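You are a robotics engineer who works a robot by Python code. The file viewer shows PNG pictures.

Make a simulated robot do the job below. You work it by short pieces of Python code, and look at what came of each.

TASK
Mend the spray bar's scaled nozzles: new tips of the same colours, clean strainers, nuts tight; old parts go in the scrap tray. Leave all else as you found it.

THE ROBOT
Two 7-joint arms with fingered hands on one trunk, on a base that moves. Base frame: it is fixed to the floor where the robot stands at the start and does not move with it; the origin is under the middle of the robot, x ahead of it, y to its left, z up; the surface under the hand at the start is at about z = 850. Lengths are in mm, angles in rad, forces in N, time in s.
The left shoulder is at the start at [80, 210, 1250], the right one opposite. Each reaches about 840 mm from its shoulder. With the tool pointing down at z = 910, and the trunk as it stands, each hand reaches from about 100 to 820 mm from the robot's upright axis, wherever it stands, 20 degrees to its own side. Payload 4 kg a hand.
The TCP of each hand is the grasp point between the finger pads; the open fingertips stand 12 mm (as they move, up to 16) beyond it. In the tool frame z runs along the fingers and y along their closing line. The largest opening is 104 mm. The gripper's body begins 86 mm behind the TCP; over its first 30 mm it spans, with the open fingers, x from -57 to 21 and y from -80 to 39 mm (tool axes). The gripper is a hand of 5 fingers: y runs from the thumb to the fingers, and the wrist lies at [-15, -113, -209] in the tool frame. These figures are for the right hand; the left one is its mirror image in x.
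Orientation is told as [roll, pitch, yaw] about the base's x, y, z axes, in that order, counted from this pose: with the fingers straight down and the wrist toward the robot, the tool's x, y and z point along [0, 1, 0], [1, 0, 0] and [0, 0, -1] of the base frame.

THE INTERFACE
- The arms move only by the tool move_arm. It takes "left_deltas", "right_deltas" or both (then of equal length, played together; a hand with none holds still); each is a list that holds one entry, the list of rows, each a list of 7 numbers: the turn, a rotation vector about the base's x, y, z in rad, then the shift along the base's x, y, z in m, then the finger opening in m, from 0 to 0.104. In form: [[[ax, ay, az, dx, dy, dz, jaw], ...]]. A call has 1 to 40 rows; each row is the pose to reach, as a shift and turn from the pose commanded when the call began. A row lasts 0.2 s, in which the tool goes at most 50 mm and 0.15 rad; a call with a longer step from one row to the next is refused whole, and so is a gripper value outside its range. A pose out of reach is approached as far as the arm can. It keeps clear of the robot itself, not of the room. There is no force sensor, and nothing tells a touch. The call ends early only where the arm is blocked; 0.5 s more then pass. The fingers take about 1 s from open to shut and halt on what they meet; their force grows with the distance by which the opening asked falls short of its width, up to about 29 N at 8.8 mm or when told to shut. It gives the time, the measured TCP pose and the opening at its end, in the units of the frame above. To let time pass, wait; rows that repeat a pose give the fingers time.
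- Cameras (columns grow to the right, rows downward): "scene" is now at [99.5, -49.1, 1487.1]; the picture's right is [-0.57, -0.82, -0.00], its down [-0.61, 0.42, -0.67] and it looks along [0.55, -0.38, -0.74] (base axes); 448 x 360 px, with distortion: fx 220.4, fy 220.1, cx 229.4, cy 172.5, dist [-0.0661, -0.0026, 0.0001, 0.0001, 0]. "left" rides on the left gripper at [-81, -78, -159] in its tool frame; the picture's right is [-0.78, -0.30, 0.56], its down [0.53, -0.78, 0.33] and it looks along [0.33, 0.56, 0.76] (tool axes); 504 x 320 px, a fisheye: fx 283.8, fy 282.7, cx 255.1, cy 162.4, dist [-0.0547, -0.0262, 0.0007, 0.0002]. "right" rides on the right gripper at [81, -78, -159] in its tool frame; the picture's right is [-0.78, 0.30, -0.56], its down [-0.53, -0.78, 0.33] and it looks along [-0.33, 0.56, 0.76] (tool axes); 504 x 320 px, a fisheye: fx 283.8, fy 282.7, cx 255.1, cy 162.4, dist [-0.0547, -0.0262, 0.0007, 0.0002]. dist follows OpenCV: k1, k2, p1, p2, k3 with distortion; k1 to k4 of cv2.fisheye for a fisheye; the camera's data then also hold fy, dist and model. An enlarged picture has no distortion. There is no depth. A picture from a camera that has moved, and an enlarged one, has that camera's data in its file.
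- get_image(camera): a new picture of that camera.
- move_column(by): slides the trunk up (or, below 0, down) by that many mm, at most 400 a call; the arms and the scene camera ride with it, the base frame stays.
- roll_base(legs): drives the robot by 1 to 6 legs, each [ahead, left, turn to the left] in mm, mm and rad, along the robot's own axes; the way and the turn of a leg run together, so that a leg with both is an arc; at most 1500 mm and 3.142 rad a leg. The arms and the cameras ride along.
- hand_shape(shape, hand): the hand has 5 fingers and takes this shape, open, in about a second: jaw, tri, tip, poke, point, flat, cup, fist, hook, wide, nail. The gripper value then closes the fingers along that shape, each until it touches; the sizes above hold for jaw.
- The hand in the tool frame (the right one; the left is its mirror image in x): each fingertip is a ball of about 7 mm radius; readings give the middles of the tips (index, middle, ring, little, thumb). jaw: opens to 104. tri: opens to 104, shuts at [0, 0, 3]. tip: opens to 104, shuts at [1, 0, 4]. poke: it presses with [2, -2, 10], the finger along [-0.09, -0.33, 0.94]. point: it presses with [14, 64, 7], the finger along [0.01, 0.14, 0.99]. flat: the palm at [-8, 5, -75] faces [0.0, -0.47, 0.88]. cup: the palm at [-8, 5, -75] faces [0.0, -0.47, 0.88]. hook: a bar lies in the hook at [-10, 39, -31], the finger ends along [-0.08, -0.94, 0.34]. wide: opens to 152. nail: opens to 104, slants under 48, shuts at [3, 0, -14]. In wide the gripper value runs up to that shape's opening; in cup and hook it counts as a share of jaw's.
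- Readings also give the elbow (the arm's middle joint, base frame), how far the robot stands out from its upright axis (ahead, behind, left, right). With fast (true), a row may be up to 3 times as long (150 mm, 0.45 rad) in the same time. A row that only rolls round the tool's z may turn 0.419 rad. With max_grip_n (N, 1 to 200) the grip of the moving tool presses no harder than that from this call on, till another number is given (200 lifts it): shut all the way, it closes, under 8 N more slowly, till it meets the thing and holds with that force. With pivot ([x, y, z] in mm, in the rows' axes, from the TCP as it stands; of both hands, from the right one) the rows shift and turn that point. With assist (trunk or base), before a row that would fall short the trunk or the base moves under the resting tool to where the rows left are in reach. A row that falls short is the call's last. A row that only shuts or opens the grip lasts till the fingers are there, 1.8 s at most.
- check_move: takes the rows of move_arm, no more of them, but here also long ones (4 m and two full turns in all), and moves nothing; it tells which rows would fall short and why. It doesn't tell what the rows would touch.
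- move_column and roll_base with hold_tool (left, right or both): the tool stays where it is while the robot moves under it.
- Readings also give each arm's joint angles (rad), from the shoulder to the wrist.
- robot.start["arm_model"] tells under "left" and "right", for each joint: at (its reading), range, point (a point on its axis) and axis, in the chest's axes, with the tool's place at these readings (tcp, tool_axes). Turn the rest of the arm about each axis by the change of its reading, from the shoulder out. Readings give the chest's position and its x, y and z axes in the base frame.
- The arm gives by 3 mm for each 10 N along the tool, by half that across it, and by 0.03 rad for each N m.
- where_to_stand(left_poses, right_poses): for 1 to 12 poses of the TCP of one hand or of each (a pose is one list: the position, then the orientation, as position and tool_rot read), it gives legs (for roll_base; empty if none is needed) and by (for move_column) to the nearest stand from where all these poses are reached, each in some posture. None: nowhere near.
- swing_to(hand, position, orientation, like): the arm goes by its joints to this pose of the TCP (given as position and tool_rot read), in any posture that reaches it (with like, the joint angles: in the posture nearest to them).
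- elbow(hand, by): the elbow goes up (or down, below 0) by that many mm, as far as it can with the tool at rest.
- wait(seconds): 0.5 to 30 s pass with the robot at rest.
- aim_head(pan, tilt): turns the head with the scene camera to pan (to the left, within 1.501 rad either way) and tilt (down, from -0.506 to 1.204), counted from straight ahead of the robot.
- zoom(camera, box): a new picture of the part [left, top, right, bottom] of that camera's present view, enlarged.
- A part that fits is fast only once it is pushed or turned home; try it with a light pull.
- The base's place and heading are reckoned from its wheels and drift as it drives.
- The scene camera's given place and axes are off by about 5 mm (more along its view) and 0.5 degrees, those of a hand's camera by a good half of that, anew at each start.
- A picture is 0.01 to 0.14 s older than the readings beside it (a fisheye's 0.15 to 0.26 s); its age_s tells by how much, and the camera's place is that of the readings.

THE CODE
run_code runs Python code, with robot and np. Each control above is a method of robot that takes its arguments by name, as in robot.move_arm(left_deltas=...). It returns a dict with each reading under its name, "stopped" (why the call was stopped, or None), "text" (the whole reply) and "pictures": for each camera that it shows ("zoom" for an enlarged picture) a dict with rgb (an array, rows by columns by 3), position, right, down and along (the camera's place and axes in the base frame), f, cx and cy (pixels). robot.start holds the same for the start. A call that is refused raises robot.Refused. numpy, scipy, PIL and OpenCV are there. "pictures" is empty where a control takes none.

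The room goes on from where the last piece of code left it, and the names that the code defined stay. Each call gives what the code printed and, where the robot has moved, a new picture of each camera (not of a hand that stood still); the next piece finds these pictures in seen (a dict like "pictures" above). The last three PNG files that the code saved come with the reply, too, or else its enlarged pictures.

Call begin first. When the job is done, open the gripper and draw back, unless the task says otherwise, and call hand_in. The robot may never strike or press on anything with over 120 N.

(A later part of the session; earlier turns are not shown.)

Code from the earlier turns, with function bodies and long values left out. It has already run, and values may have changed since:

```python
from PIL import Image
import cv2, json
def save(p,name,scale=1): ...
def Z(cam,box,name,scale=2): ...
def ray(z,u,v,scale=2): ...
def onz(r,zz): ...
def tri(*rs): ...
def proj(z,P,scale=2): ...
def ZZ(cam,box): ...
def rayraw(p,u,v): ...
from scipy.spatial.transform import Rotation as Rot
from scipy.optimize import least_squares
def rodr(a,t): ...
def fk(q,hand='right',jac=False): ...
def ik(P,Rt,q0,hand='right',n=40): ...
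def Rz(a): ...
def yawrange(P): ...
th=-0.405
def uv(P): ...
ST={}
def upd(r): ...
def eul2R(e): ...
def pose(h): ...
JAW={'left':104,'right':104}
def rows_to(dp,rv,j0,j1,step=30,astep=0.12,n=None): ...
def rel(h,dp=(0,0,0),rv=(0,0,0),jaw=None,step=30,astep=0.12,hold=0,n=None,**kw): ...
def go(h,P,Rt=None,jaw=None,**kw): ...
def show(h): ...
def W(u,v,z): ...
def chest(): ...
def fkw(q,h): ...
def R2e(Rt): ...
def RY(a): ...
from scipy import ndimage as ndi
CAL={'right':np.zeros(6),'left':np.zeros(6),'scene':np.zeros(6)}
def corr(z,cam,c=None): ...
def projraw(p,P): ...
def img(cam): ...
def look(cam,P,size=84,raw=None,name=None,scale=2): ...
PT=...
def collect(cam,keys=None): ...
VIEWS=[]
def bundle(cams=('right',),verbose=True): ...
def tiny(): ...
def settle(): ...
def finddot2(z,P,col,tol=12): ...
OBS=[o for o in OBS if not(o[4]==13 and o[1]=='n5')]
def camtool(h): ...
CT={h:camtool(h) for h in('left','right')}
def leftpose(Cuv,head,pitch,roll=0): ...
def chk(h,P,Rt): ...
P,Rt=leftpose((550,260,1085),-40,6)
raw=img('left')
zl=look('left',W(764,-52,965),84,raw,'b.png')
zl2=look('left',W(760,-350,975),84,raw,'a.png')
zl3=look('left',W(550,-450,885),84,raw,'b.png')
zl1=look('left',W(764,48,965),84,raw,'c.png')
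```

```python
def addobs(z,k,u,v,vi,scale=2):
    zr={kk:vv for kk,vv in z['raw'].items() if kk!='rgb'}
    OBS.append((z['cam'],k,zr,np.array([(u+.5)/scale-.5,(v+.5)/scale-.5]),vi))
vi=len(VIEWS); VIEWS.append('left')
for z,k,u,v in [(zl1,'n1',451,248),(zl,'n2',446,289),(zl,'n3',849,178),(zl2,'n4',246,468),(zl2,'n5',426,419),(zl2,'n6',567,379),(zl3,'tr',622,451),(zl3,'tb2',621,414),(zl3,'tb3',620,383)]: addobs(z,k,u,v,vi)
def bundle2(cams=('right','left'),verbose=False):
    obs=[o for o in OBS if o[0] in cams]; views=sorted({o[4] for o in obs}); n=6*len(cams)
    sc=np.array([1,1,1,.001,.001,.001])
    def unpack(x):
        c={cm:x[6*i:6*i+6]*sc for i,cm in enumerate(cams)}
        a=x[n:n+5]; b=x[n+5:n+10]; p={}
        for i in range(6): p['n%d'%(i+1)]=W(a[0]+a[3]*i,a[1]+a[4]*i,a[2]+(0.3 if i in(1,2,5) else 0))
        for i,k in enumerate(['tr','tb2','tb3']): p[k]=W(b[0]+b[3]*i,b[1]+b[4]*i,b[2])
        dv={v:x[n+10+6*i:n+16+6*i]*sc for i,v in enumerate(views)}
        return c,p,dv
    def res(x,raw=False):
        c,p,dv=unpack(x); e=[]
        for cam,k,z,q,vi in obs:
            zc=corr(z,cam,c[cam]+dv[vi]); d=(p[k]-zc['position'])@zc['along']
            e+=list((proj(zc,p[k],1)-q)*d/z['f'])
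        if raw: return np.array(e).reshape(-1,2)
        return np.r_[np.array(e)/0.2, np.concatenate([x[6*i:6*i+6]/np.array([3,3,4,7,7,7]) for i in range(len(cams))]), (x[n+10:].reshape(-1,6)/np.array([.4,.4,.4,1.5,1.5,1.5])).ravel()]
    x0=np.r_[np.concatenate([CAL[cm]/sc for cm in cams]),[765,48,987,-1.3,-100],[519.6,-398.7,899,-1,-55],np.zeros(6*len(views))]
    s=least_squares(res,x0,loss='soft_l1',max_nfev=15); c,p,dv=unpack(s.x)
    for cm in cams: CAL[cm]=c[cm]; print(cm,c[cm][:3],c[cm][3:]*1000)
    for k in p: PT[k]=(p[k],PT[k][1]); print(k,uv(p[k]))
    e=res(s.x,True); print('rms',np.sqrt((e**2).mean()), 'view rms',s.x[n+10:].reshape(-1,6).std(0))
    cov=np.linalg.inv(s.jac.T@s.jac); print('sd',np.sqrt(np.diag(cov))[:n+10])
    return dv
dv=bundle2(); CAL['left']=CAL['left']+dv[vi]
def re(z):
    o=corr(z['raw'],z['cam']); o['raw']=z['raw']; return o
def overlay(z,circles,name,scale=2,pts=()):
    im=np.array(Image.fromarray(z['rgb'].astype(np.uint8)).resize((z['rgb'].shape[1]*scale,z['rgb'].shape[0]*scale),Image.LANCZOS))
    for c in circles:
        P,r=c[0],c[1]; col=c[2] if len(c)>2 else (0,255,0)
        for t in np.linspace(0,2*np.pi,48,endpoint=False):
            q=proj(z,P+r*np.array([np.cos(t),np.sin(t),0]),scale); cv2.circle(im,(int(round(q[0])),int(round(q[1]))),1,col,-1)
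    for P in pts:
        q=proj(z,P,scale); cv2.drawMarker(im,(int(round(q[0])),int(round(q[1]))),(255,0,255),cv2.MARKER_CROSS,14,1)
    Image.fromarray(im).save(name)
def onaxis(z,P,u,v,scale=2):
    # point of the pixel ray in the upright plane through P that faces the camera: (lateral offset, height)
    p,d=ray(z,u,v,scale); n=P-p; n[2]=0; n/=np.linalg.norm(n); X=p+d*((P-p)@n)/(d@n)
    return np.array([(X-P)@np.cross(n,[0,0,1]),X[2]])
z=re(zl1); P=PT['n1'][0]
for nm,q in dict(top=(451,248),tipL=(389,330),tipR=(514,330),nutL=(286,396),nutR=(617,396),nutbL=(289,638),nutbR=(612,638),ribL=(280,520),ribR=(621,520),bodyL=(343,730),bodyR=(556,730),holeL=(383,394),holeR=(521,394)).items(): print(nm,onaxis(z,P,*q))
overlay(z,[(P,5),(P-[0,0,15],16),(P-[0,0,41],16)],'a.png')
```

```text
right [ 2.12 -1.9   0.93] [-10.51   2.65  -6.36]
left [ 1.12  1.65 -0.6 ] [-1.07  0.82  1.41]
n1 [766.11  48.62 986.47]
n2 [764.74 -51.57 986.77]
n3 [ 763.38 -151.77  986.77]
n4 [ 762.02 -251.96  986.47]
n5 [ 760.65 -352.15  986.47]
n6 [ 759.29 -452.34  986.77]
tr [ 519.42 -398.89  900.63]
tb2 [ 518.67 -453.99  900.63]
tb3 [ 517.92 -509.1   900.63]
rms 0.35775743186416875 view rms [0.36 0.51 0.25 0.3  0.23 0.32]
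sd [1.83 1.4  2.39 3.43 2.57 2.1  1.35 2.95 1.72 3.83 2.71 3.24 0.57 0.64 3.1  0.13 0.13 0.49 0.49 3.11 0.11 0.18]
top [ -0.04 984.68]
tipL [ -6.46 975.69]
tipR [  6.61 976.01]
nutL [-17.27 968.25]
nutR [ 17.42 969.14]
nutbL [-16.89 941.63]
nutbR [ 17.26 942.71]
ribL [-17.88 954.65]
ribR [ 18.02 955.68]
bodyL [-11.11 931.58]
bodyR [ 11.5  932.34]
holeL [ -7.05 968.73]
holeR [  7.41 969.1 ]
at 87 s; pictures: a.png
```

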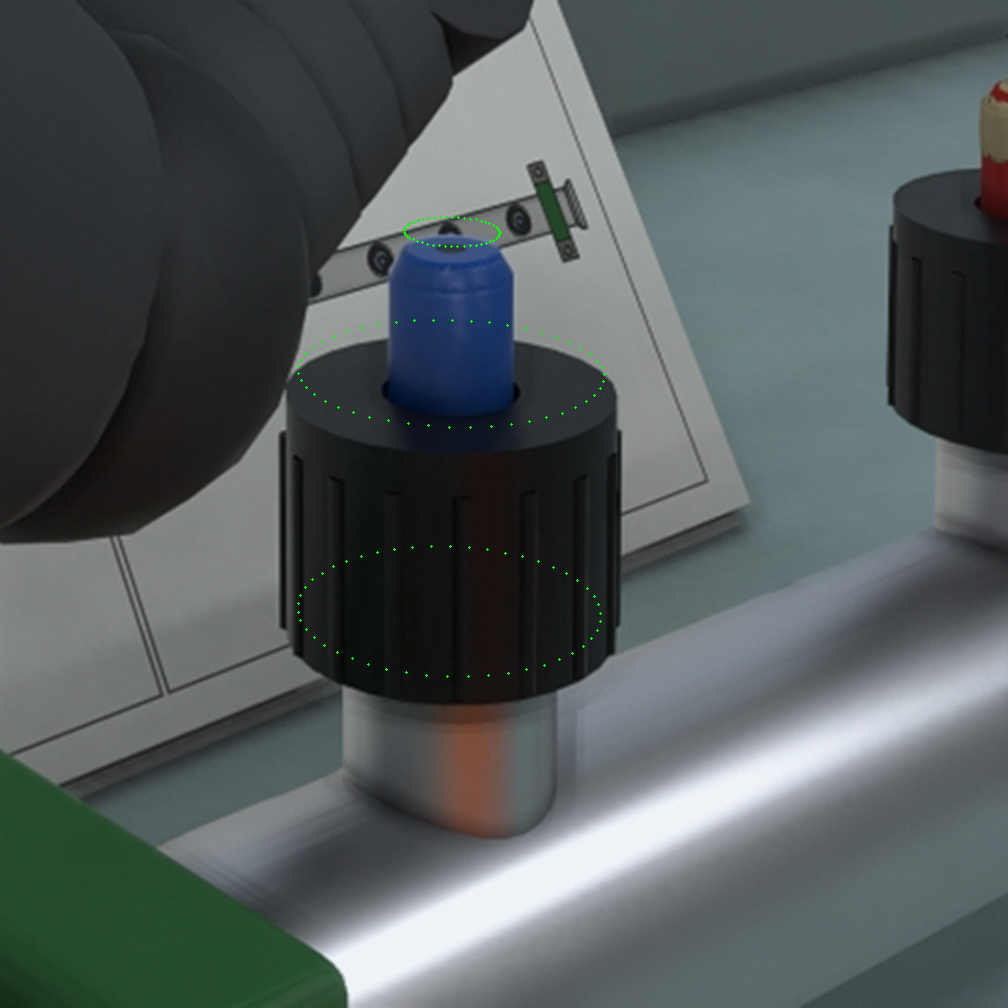

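```python
N={k:PT['n%d'%k][0].copy() for k in range(1,7)}
def at(P,z): return np.array([P[0],P[1],z],float)
def fine(P,Rt,h='right',tol=0.7,it=2):
    for i in range(it):
        settle(); p,Rm=pose(h)
        if np.linalg.norm(p-P)<tol: break
        rel(h,P-p)
    settle()
def tipsw(h='right'):
    p,Rm=pose(h); return [p+Rm@np.array(t) for t in ST[h+'_fingertips']]
def both(P,circles=(),pts=(),ls=84,rs=100):
    zr=look('right',P,rs); zl=look('left',P,ls)
    if zr is not None: overlay(zr,circles,'r.png',pts=pts)
    if zl is not None: overlay(zl,circles,'l.png',pts=pts)
    return zr,zl
go('right',at(N[2],1030),RY(0),jaw=52); go('right',at(N[2],1003),RY(0)); fine(at(N[2],1003),RY(0)); show('right'); print(ST['right_fingertips'])
zr,zl=both(at(N[2],985),[(N[2],5),(N[2]-[0,0,16.3],17.2),(N[2]-[0,0,42.8],17.2)],pts=[tipsw()[i] for i in(0,1,4)])
```

```text
right uv [ 763.75  -52.95 1004.7 ] rot [-0.007, 0.0, -0.409] open 51.3 q [-0.258, 0.693, -0.38, 1.379, -0.126, -1.494, 0.595] elbow [317.0, -390.0, 1067.1]
[[9.3, 33.4, 3.7], [-9.4, 33.2, 3.9], [-24.9, -6.6, -55.1], [-35.7, -7.9, -61.7], [0.0, -33.8, 3.2]]
at 92 s; pictures: scene, right, r.png, l.png
```

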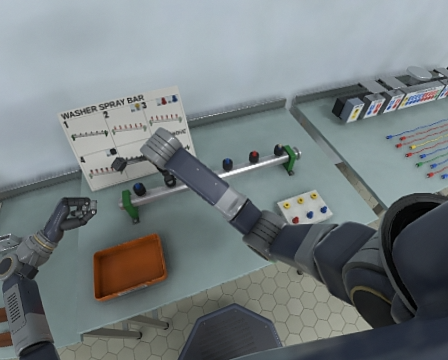

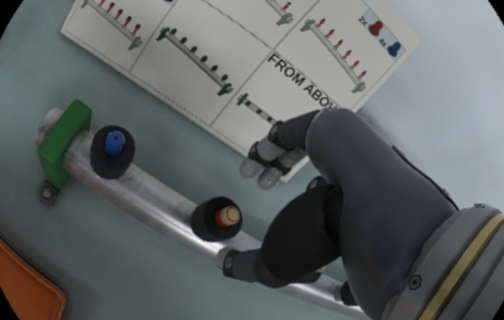

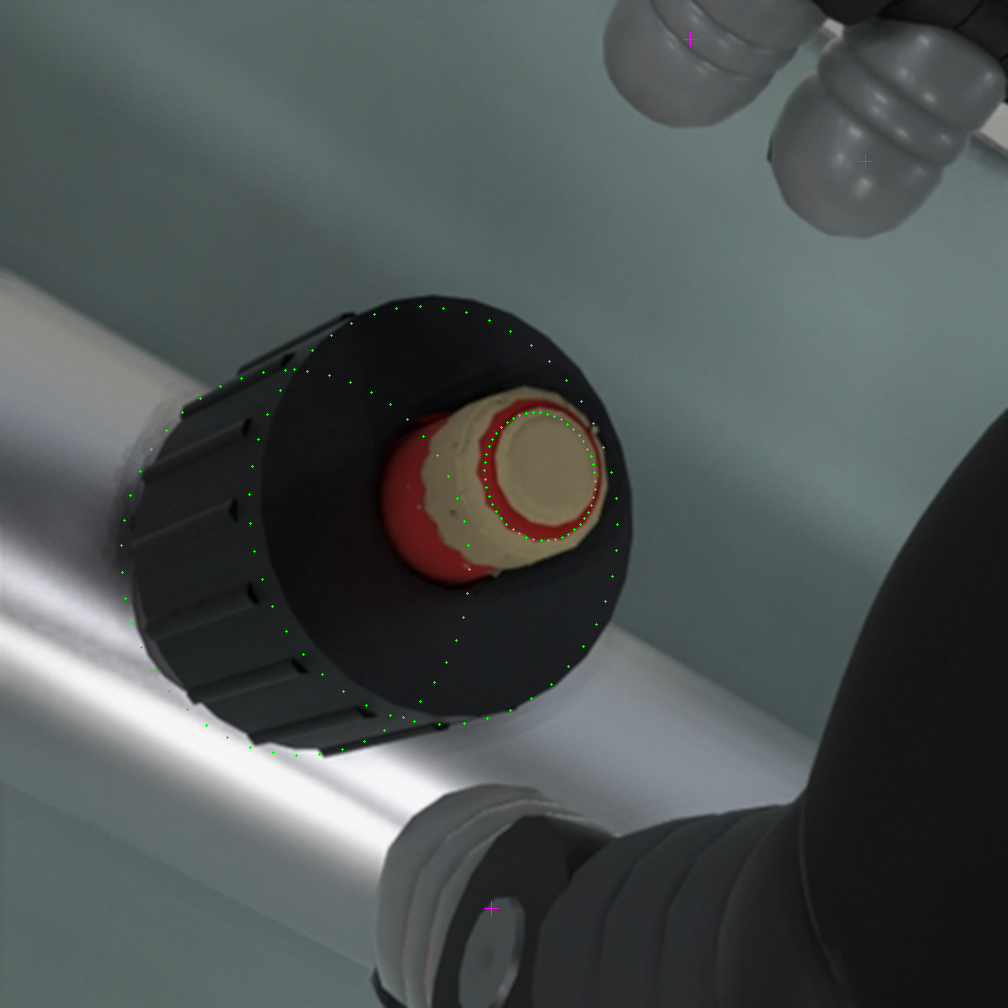

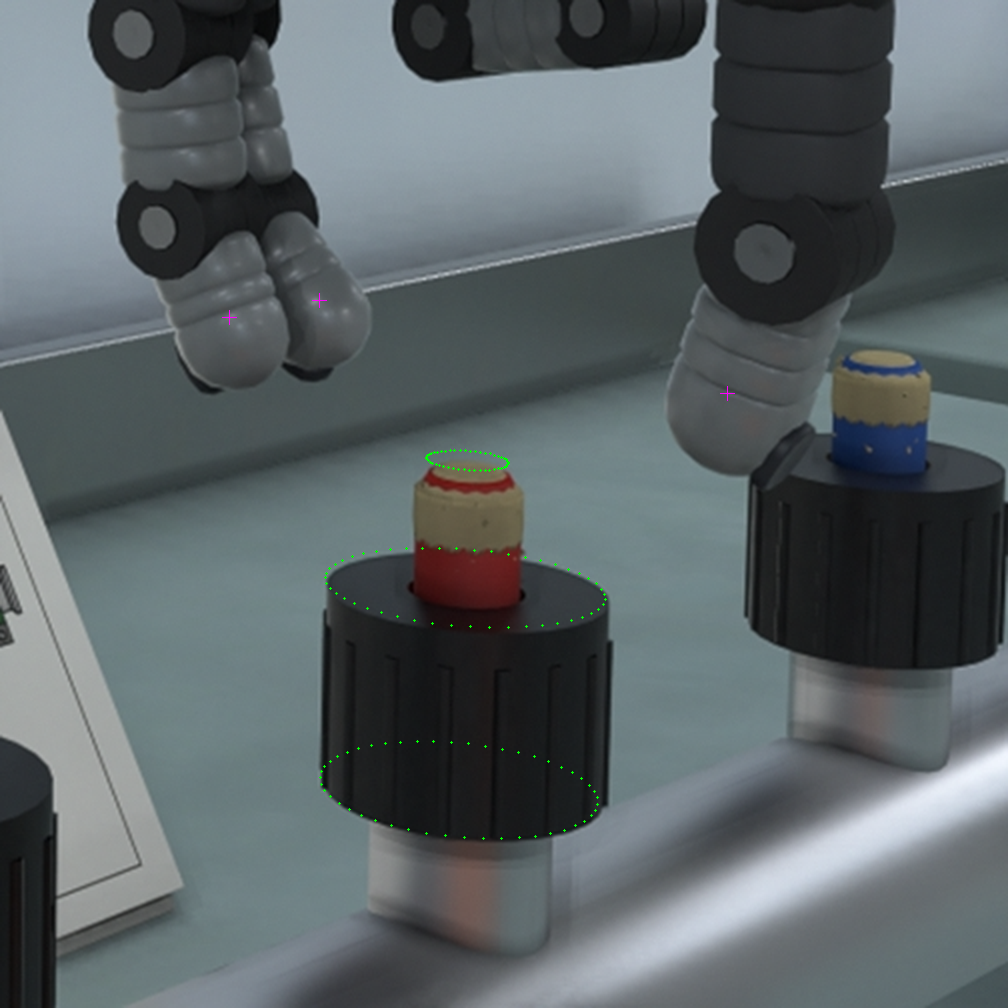

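```python
CMD={'right':list(pose('right')),'left':list(pose('left'))}
RES=[]
def play(h,poses,jaws=None,**kw):
    # poses: list of (P,R) absolute; tracked against the commanded pose
    P0,R0_=CMD[h]; rows=[]
    for i,(P,Rt) in enumerate(poses):
        j=JAW[h] if jaws is None else jaws[i]
        rows.append(list(map(float,np.r_[Rot.from_matrix(Rt@R0_.T).as_rotvec(),(P-P0)/1000,j/1000])))
    r=upd(robot.move_arm(**{h+'_deltas':[rows]},**kw))
    CMD[h]=[np.array(poses[-1][0],float),poses[-1][1]]
    if jaws is not None: JAW[h]=jaws[-1]
    p,Rm=pose(h); e=np.r_[p-CMD[h][0],Rot.from_matrix(Rm@CMD[h][1].T).as_rotvec()*1000]
    if h=='right': RES.append(e)
    extra=[l for l in r['text'].split('\n') if ':' not in l or l.split(':')[0] not in ST]
    if r.get('stopped') or np.linalg.norm(e[:3])>6 or np.linalg.norm(e[3:])>60: print('!! deviation',e,extra)
    return r
def path(h,P,Rt=None,step=30,astep=0.12):
    P0,R0_=CMD[h]; Rt=R0_ if Rt is None else Rt; P=np.array(P,float)
    rv=Rot.from_matrix(Rt@R0_.T).as_rotvec()
    n=int(max(1,np.ceil(np.linalg.norm(P-P0)/step-1e-6),np.ceil(np.linalg.norm(rv)/astep-1e-6)))
    return [(P0+(P-P0)*i/n,Rot.from_rotvec(rv*i/n).as_matrix()@R0_) for i in range(1,n+1)]
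def mv(P,Rt=None,jaw=None,h='right',step=30,astep=0.12,hold=1,**kw):
    ps=path(h,P,Rt,step,astep); ps+= [ps[-1]]*hold
    if jaw is not None: JAW[h]=jaw
    for i in range(0,len(ps),40): r=play(h,ps[i:i+40],**kw)
    return r
def grip(j,h='right',**kw):
    JAW[h]=j; r=play(h,[tuple(CMD[h])]*2,**kw); return r
def err():
    e=RES[-1]; return 'err uv',np.round(uv(e[:3]),1).tolist(),np.round(uv(e[3:]),0).tolist()
def chk2(h,poses):
    P0,R0_=CMD[h]
    rows=[list(map(float,np.r_[Rot.from_matrix(Rt@R0_.T).as_rotvec(),(P-P0)/1000,JAW[h]/1000])) for P,Rt in poses]
    print(robot.check_move(**{h+'_deltas':[rows]})['text'])
for a in (0.3,0.9,0.4,-0.3,-0.6,0):
    mv(at(N[2],1005),RY(a)); print(a,err(),ST['right_joint angles'],ST['right_elbow'])
print(np.mean(RES,0),np.std(RES,0))
chk2('right',[(at(N[2],962),RY(a)) for a in np.r_[np.arange(0,-1.01,-0.1),np.arange(-1,1.6,0.1)]])
tiny()
```

```text
0.3 ('err uv', [-0.8, -1.3, -0.6], [-1.0, -0.0, -1.0]) [-0.176, 0.679, -0.375, 1.403, 0.086, -1.407, 0.26] [309.1, -402.1, 1068.5]
0.9 ('err uv', [0.5, -0.8, 0.3], [5.0, 8.0, 2.0]) [-0.058, 0.752, -0.36, 1.276, 0.553, -1.4, -0.435] [320.4, -427.1, 1079.3]
0.4 ('err uv', [0.9, -0.9, -0.1], [6.0, 6.0, 4.0]) [-0.15, 0.681, -0.365, 1.396, 0.171, -1.389, 0.136] [309.2, -406.8, 1066.7]
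-0.3 ('err uv', [-0.2, -0.3, -2.3], [6.0, 3.0, -4.0]) [-0.354, 0.737, -0.347, 1.295, -0.281, -1.602, 0.895] [329.9, -372.8, 1074.1]
-0.6 ('err uv', [0.2, -0.4, -1.9], [4.0, -3.0, -1.0]) [-0.436, 0.812, -0.318, 1.161, -0.389, -1.721, 1.178] [348.6, -357.8, 1090.3]
0 ('err uv', [-1.4, -0.6, 0.1], [6.0, -1.0, 0.0]) [-0.274, 0.686, -0.346, 1.382, -0.129, -1.487, 0.578] [317.2, -385.9, 1065.2]
[-0.41 -0.61 -0.75  4.88  0.22 -0.  ] [0.74 0.43 1.   3.17 3.27 2.52]
every row is in reach
right fingertips at the last pose, as now bent (base frame): [[689.0, -316.0, 958.0], [705.0, -324.0, 958.0], [701.0, -367.0, 1016.0], [710.0, -373.0, 1023.0], [666.0, -380.0, 959.0]]
at 100 s; pictures: scene, t.png
```

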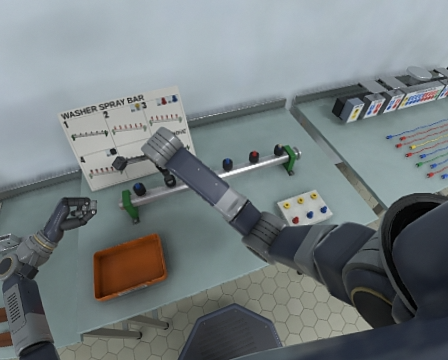

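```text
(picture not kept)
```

```python
def rebias(n=None):
    m=np.mean(RES if n is None else RES[-n:],0); CMD['right']=[CMD['right'][0]+m[:3],Rot.from_rotvec(m[3:]/1000).as_matrix()@CMD['right'][1]]; RES.clear(); return m
rebias()
def tcp_for(C,a,off=0.8): return C-RY(a)@np.array([0,off,0])
mv(tcp_for(at(N[2],1005),-0.6),RY(-0.6),jaw=50)
mv(tcp_for(at(N[2],962),-0.6),RY(-0.6),step=12); print(err(),ST['right_fingertips'])
zr,zl=both(at(N[2],965)); save(zl,'a.png',2)
grip(0,max_grip_n=200); settle(); print(err(),ST['right_opening'],ST['right_fingertips'])
zr,zl=both(at(N[2],965))
```

```text
('err uv', [-1.4, 0.1, -0.1], [1.0, -4.0, 2.0]) [[9.2, 32.0, 3.6], [-9.8, 32.4, 4.0], [-24.9, -6.6, -55.1], [-35.7, -7.9, -61.7], [0.3, -32.7, 2.9]]
('err uv', [-0.6, 0.8, -0.7], [0.0, -5.0, 3.0]) 23.6 [[7.8, 21.1, 3.3], [-9.2, 20.2, 3.7], [-25.2, -5.8, -64.6], [-35.4, -5.9, -68.5], [-1.1, -19.7, 2.3]]
at 106 s; pictures: scene, right, a.png, r.png, l.png
```

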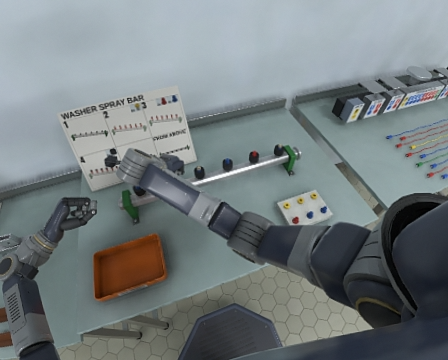

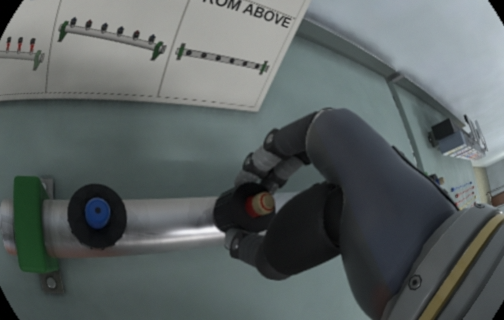

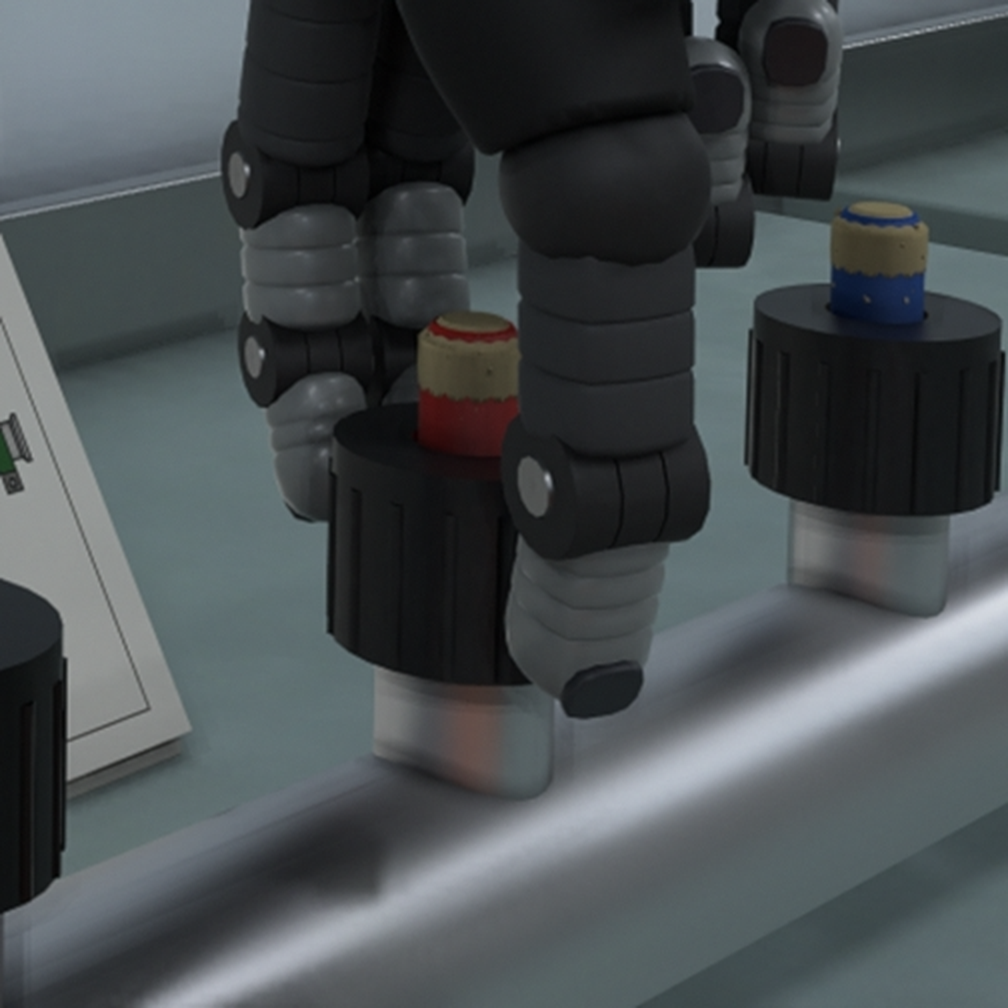

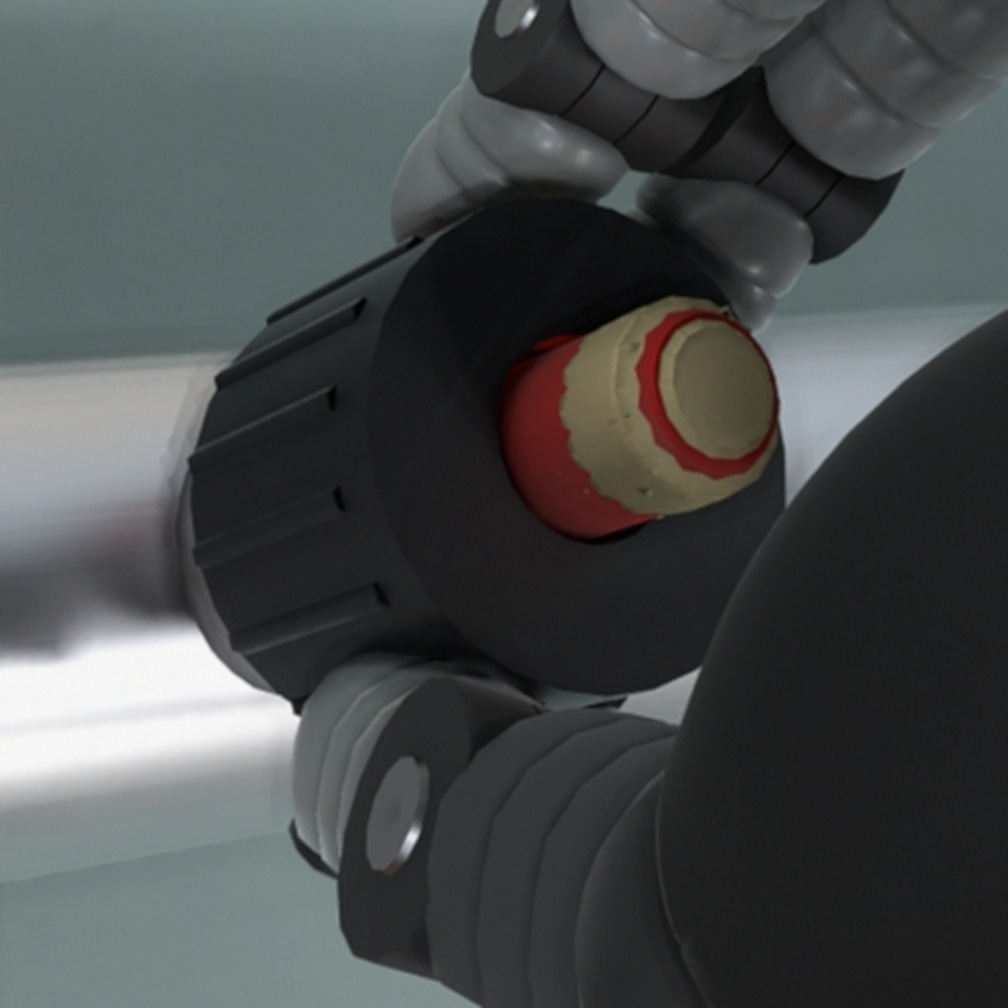

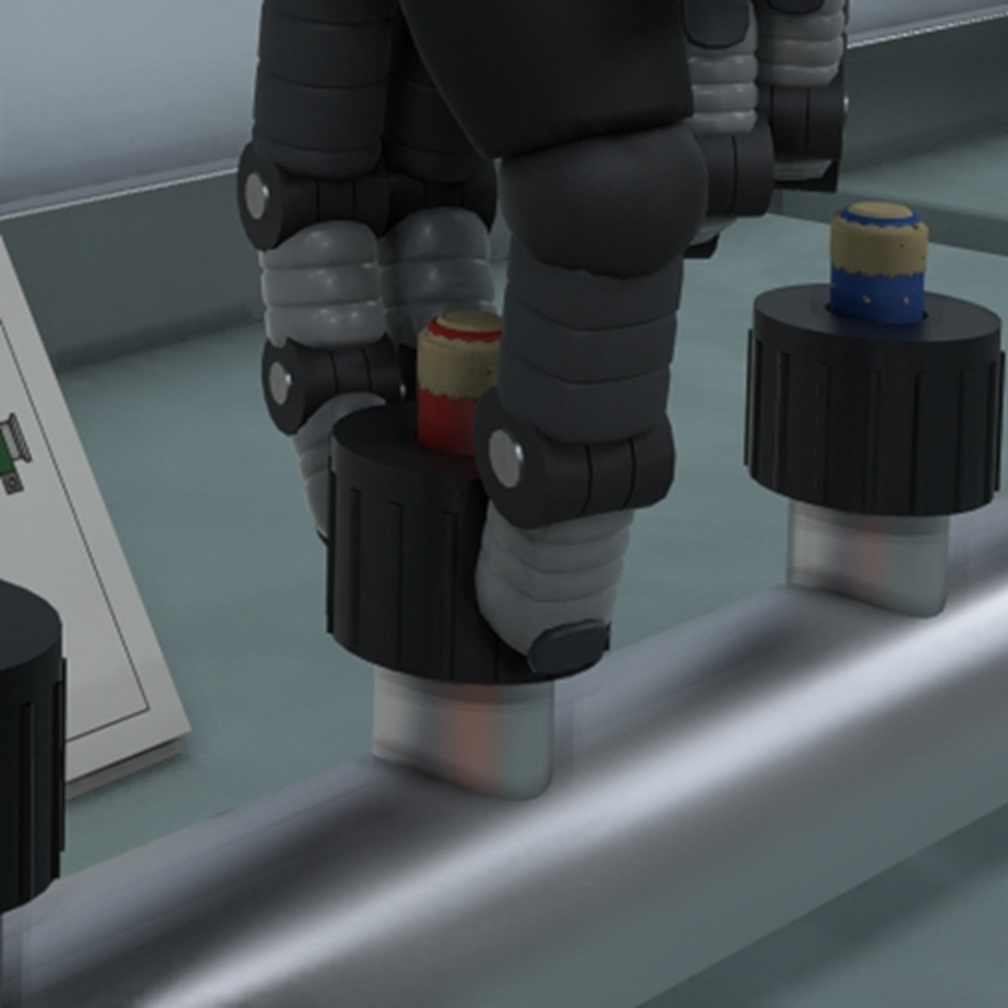

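```python
def turn(C,a0,a1,z0,z1,da=0.1,off=0.8,**kw):
    n=int(np.ceil(abs(a1-a0)/da-1e-6))
    ps=[(tcp_for(at(C,z0+(z1-z0)*i/n),a0+(a1-a0)*i/n,off),RY(a0+(a1-a0)*i/n)) for i in range(1,n+1)]
    return play('right',ps+[ps[-1]],**kw)
RB=[208,155,308,255]
def rz(name=None,box=RB):
    z=ZZ('right',box); z['cam']='right'; z['raw']=dict(z); z=corr(z,'right')
    if name: save(z,name,2)
    return z
def mont(zs,name,cols=None,scale=1):
    ims=[z['rgb'] if isinstance(z,dict) else z for z in zs]
    H=max(i.shape[0] for i in ims);Wd=max(i.shape[1] for i in ims); cols=cols or min(len(ims),3); rows=-(-len(ims)//cols)
    M=np.zeros((rows*H,cols*Wd,3),np.uint8)
    for k,i in enumerate(ims): M[k//cols*H:k//cols*H+i.shape[0],k%cols*Wd:k%cols*Wd+i.shape[1]]=i
    save({'rgb':M},name,scale)
def bright(z,g=0.6): return (255*(z['rgb']/255.)**g).astype(np.uint8)
zs=[bright(rz())]
for a0,a1 in [(-0.6,-0.45),(-0.45,-0.1)]:
    turn(N[2],a0,a1,962,962); print(err(),ST['right_opening'],ST['right_fingertips']); zs.append(bright(rz()))
mont(zs,'a.png')
zl=look('left',at(N[2],965),84,name='l.png')
```

```text
('err uv', [-0.5, -1.6, 0.4], [-6.0, -1.0, 1.0]) 23.3 [[7.8, 21.1, 3.3], [-8.9, 18.7, 4.4], [-24.5, -4.5, -65.0], [-36.5, -6.1, -70.9], [2.7, -20.3, 3.5]]
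('err uv', [-0.6, -2.2, -0.2], [-8.0, -4.0, -10.0]) 22.7 [[9.4, 21.2, 3.8], [-8.9, 18.7, 4.4], [-24.5, -4.5, -65.0], [-36.5, -6.1, -70.9], [2.7, -20.3, 3.5]]
at 108 s; pictures: scene, right, a.png, l.png
```

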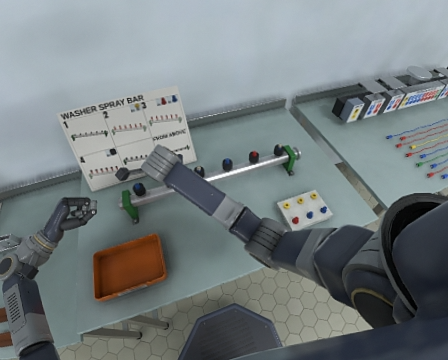

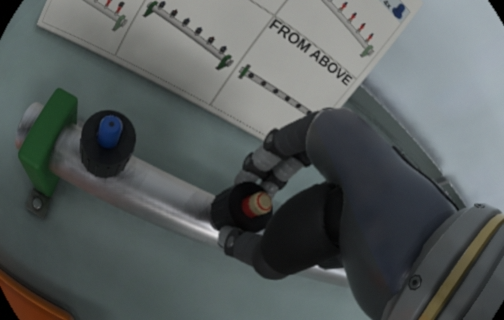

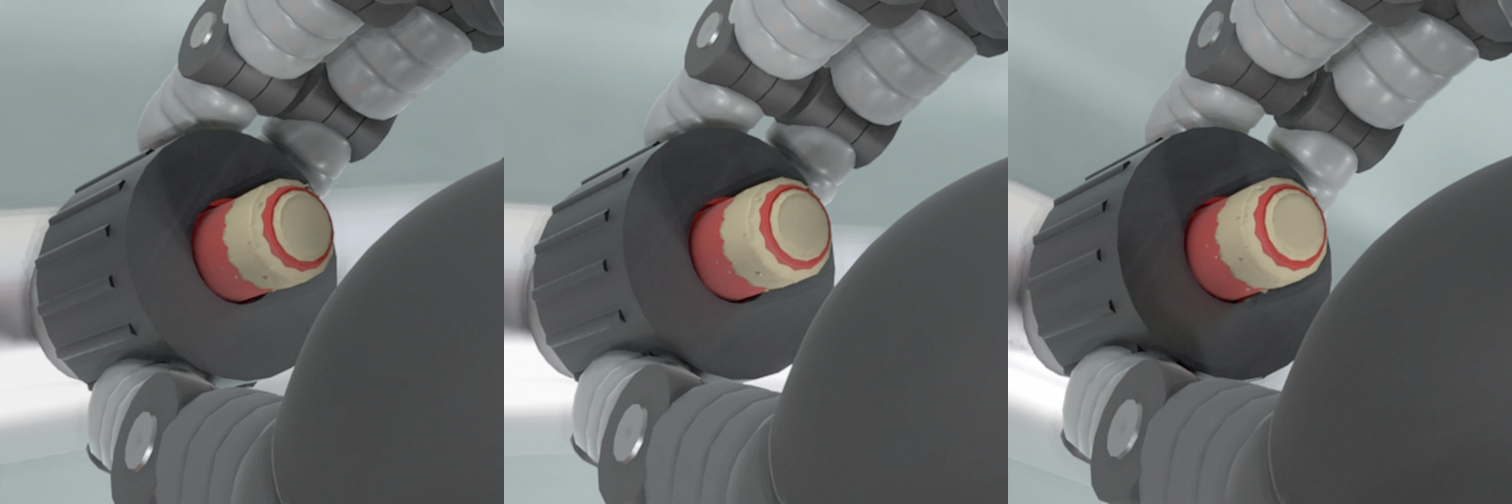

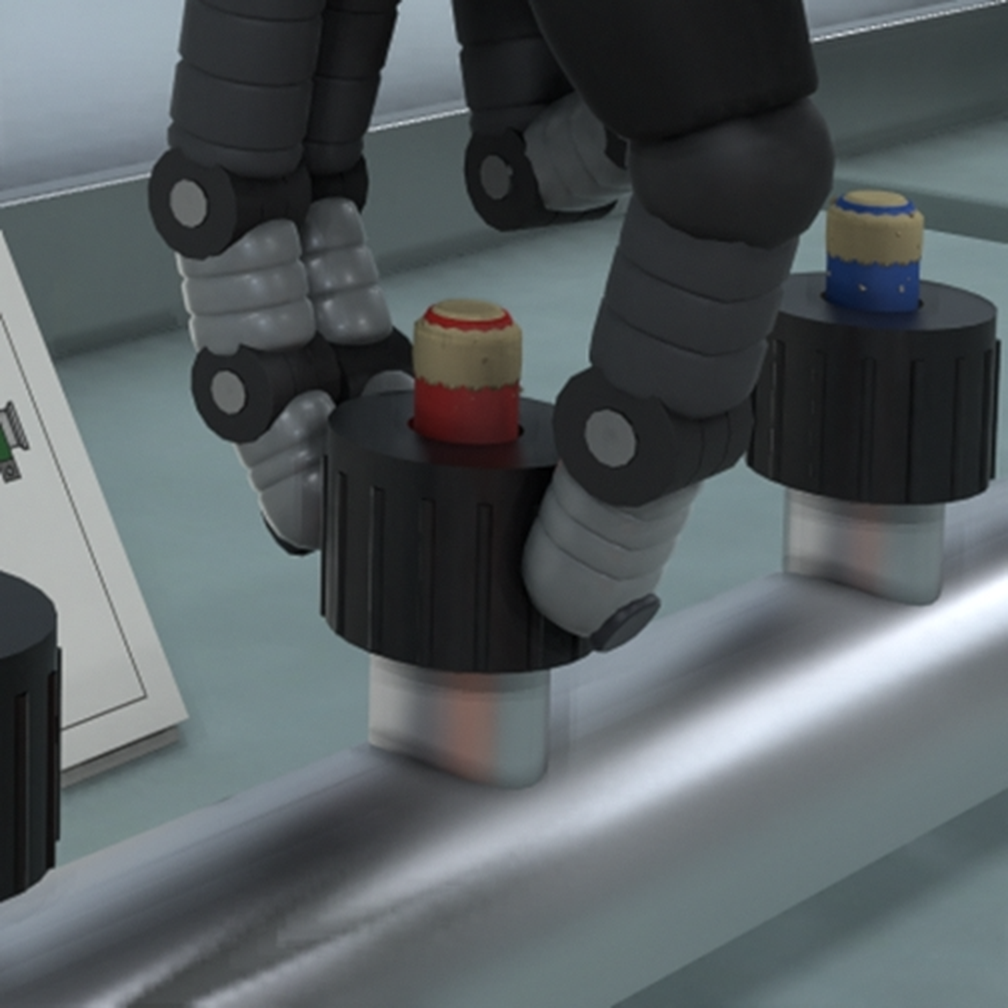

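```python
def samp(z,P):
    q=np.array([proj(z,p,1) for p in P]); a=z['rgb'].astype(np.float32)
    return np.stack([ndi.map_coordinates(a[...,c],[q[:,1],q[:,0]],order=1,mode='nearest') for c in range(3)],1)
def nutbottom(z,C,lo=932,hi=965,lats=(-8,-6,-4,-2,0,2,4,6,8),r=17.2):
    n=z['position']-C; n[2]=0; n/=np.linalg.norm(n); t=np.cross([0,0,1],n); out=[]
    hs=np.arange(lo,hi,0.05)
    for l in lats:
        B=C+t*l+n*np.sqrt(r*r-l*l); g=samp(z,[at(B,h) for h in hs]).mean(1)
        g=ndi.gaussian_filter1d(g,2); d=np.gradient(g); ok=np.r_[g[12:],g[-12:]]<48
        i=np.argmin(np.where(ok,d,0)); out.append(hs[i])
    return round(float(np.median(out)),2), round(float(np.std(out)),2)
rawL=img('left')
def lz(k,name=None,zc=965): return look('left',at(N[k],zc),84,rawL,name)
print('start',nutbottom(re(zl1),N[1]),[nutbottom(re(zl2),N[k]) for k in(4,5,6)])
z=lz(2); print('n2',nutbottom(z,N[2]),'n3',nutbottom(z,N[3]))
zs=[];zl_=[]
for a0,a1 in [(-0.1,0.3),(0.3,0.75),(0.75,1.2)]:
    turn(N[2],a0,a1,962,962); print(err(),ST['right_opening'],ST['right_fingertips']); zs.append(bright(rz())); z=lz(2); zl_.append(bright(z)); print(nutbottom(z,N[2]))
mont(zs+zl_,'a.png')
```

```text
start (943.05, 0.03) [(944.85, 0.1), (945.35, 0.11), (945.85, 0.16)]
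n2 (943.8, 0.1) n3 (944.15, 0.07)
('err uv', [0.3, 0.3, 0.0], [0.0, 0.0, 3.0]) 22.2 [[9.3, 19.3, 4.0], [-8.7, 19.9, 4.1], [-24.5, -4.5, -65.0], [-36.5, -6.1, -70.9], [-7.0, -20.1, 2.2]]
(944.2, 0.1)
('err uv', [1.9, -0.3, 0.9], [2.0, -5.0, -3.0]) 22.6 [[8.8, 20.0, 3.8], [-8.5, 19.4, 4.1], [-24.5, -4.5, -65.0], [-36.5, -6.1, -70.9], [-1.6, -21.1, 2.1]]
(943.95, 0.07)
('err uv', [2.1, -0.3, 1.0], [7.0, -5.0, -6.0]) 22.6 [[8.8, 20.0, 3.8], [-9.3, 19.5, 2.7], [-24.5, -4.5, -65.0], [-36.5, -6.1, -70.9], [0.0, -21.0, 2.5]]
(944.2, 0.05)
at 111 s; pictures: scene, right, a.png
```

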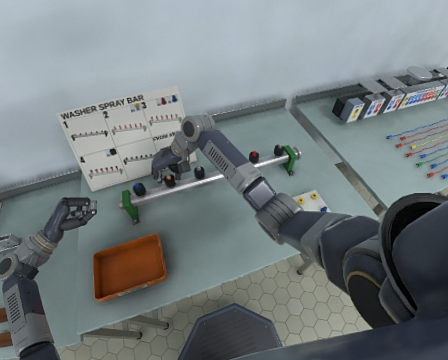

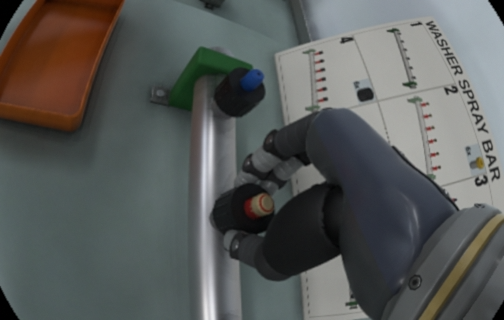

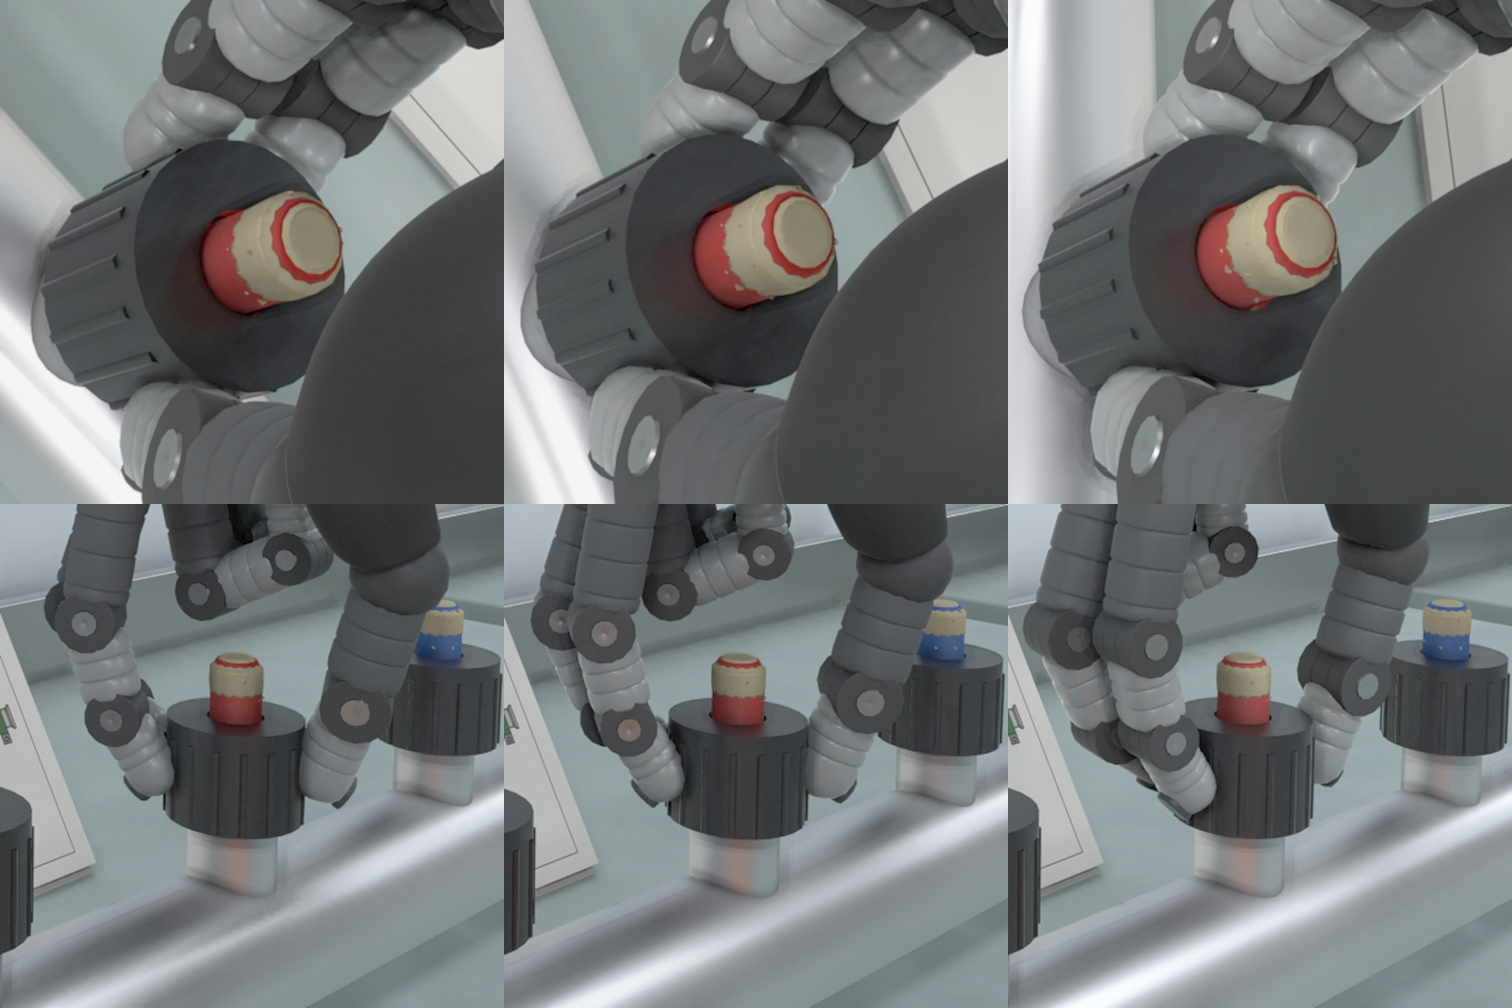

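```python
TOT={2:1.6}
def stroke(k,a0,a1,zg,force=14,dz=0.5,acur=None):
    grip(48)
    ac=R2e(CMD['right'][1])[2]-th
    turn(N[k],ac,a0,CMD['right'][0][2],zg,da=0.15)
    grip(0,max_grip_n=force); o=ST['right_opening']
    turn(N[k],a0,a1,zg,zg+dz,da=0.12); TOT[k]=TOT.get(k,0)+a1-a0
    return o
zl_=[]
for i in range(3):
    o=stroke(2,-0.6,1.2,962.5+0.5*i); b0=nutbottom(lz(2),N[2])
    P=CMD['right'][0].copy(); mv(P+[0,0,2.5]); z=lz(2); b1=nutbottom(z,N[2]); mv(P)
    zl_.append(bright(z)); print(round(TOT[2],2),o,ST['right_opening'],b0,b1,err())
    if b1[0]-b0[0]>1: break
mont(zl_,'a.png')
```

```text
3.4 26.9 26.2 (946.05, 0.13) (946.0, 5.03) ('err uv', [-0.4, 0.0, 1.0], [1.0, 1.0, 0.0])
5.2 30.5 29.1 (946.45, 0.05) (946.55, 0.08) ('err uv', [-0.9, -1.8, 0.3], [0.0, 1.0, 0.0])
7.0 27.9 28.1 (945.95, 0.17) (945.85, 0.14) ('err uv', [0.1, -0.1, -0.8], [5.0, -5.0, 4.0])
at 145 s; pictures: scene, right, a.png
```

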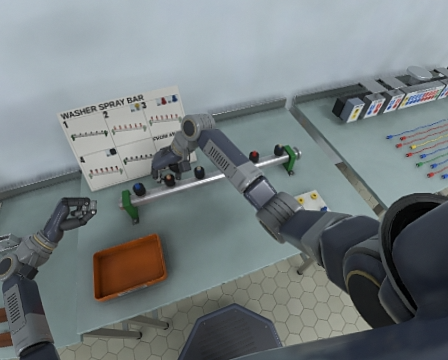

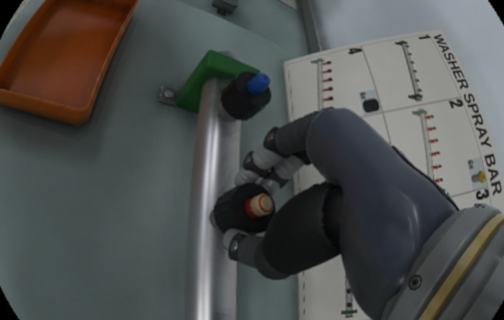

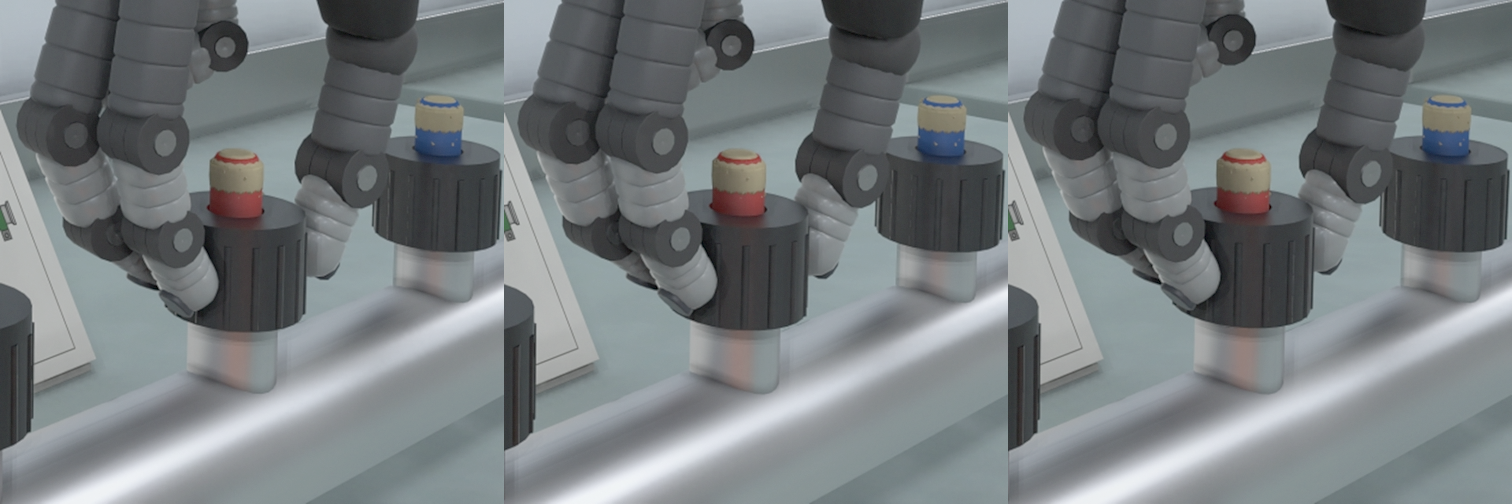

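```python
LFIX={k:re(zl1)[k] for k in('position','right','down','along')}
_look=look
def look(cam,P,size=84,raw=None,name=None,scale=2):
    if cam!='left' or LFIX is None: return _look(cam,P,size,raw,name,scale)
    rw=dict(rawL); rw.update(LFIX); q=projraw(rw,P); H,Wd=rw['rgb'].shape[:2]
    if q is None or not(0<q[0]<Wd and 0<q[1]<H): return None
    x=int(np.clip(q[0]-size/2,0,Wd-size)); y=int(np.clip(q[1]-size/2,0,H-size))
    z=ZZ(cam,[x,y,x+size,y+size]); z['cam']=cam; z['raw']=dict(z); z.update(LFIX)
    if name: save(z,name,scale)
    return z
z=lz(2); print(nutbottom(z,N[2],lats=(2,4,6,8)),nutbottom(z,N[3]))
zl_=[]
for i in range(3):
    o=stroke(2,-0.6,1.2,964+0.7*i,dz=0.7); b0=nutbottom(lz(2),N[2],lats=(2,4,6,8))
    P=CMD['right'][0].copy(); mv(P+[0,0,2.5]); z=lz(2); b1=nutbottom(z,N[2],lats=(2,4,6,8)); mv(P)
    zl_.append(bright(z)); print(round(TOT[2],2),o,ST['right_opening'],b0,b1,nutbottom(z,N[3]),err())
    if b1[0]-b0[0]>1: break
mont(zl_,'a.png')
```

```text
(946.05, 0.05) (944.4, 0.08)
8.8 28.1 27.3 (946.67, 0.15) (946.62, 0.06) (944.35, 0.06) ('err uv', [0.8, 0.1, 0.0], [2.0, -2.0, 1.0])
10.6 29.1 27.0 (946.75, 0.45) (946.9, 0.35) (944.3, 0.09) ('err uv', [0.2, -1.8, 0.5], [-1.0, -5.0, -4.0])
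12.4 28.8 27.6 (947.52, 0.33) (947.42, 0.25) (944.2, 0.14) ('err uv', [1.3, -1.1, 1.2], [5.0, -3.0, -2.0])
at 178 s; pictures: scene, a.png
```

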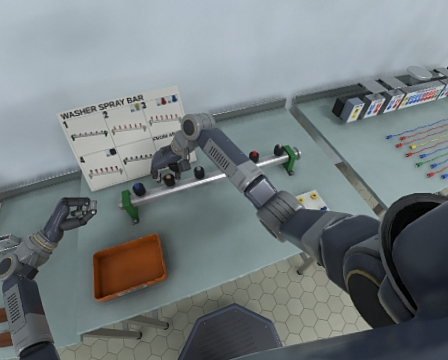

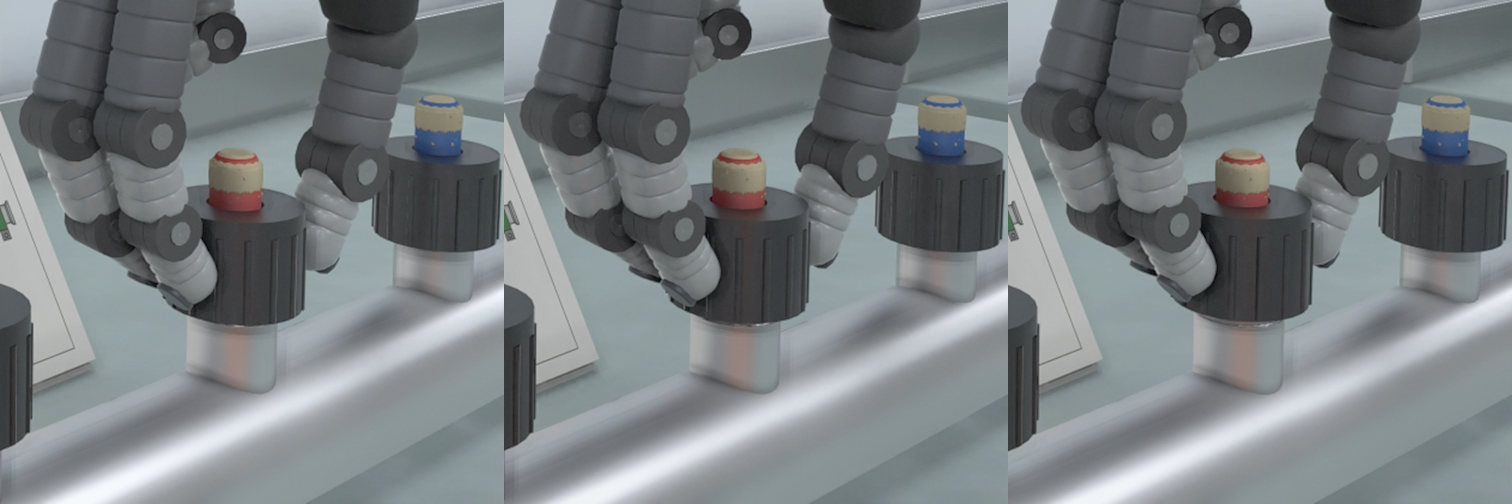

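```python
zl_=[]
for i in range(3):
    o=stroke(2,-0.6,1.2,966+0.6*i,dz=0.6); b0=nutbottom(lz(2),N[2],lats=(2,4,6,8))
    P=CMD['right'][0].copy(); mv(P+[0,0,2.5]); z=lz(2); b1=nutbottom(z,N[2],lats=(2,4,6,8))
    zl_.append(bright(z)); print(round(TOT[2],2),o,ST['right_opening'],b0,b1,nutbottom(z,N[3]),err())
    if b1[0]-b0[0]>1: break
    mv(P)
mont(zl_,'a.png')
```

```text
14.2 26.9 26.7 (948.42, 0.02) (948.35, 0.02) (944.4, 0.06) ('err uv', [-0.2, -0.6, -2.4], [1.0, 2.0, 0.0])
16.0 24.8 24.7 (948.92, 0.28) (948.87, 0.25) (944.35, 0.1) ('err uv', [0.5, -0.0, -1.5], [2.0, 0.0, -2.0])
17.8 28.0 25.7 (949.37, 0.19) (949.4, 0.13) (944.3, 0.09) ('err uv', [-0.4, 0.2, -2.0], [-1.0, 1.0, 2.0])
at 211 s; pictures: scene, a.png
```

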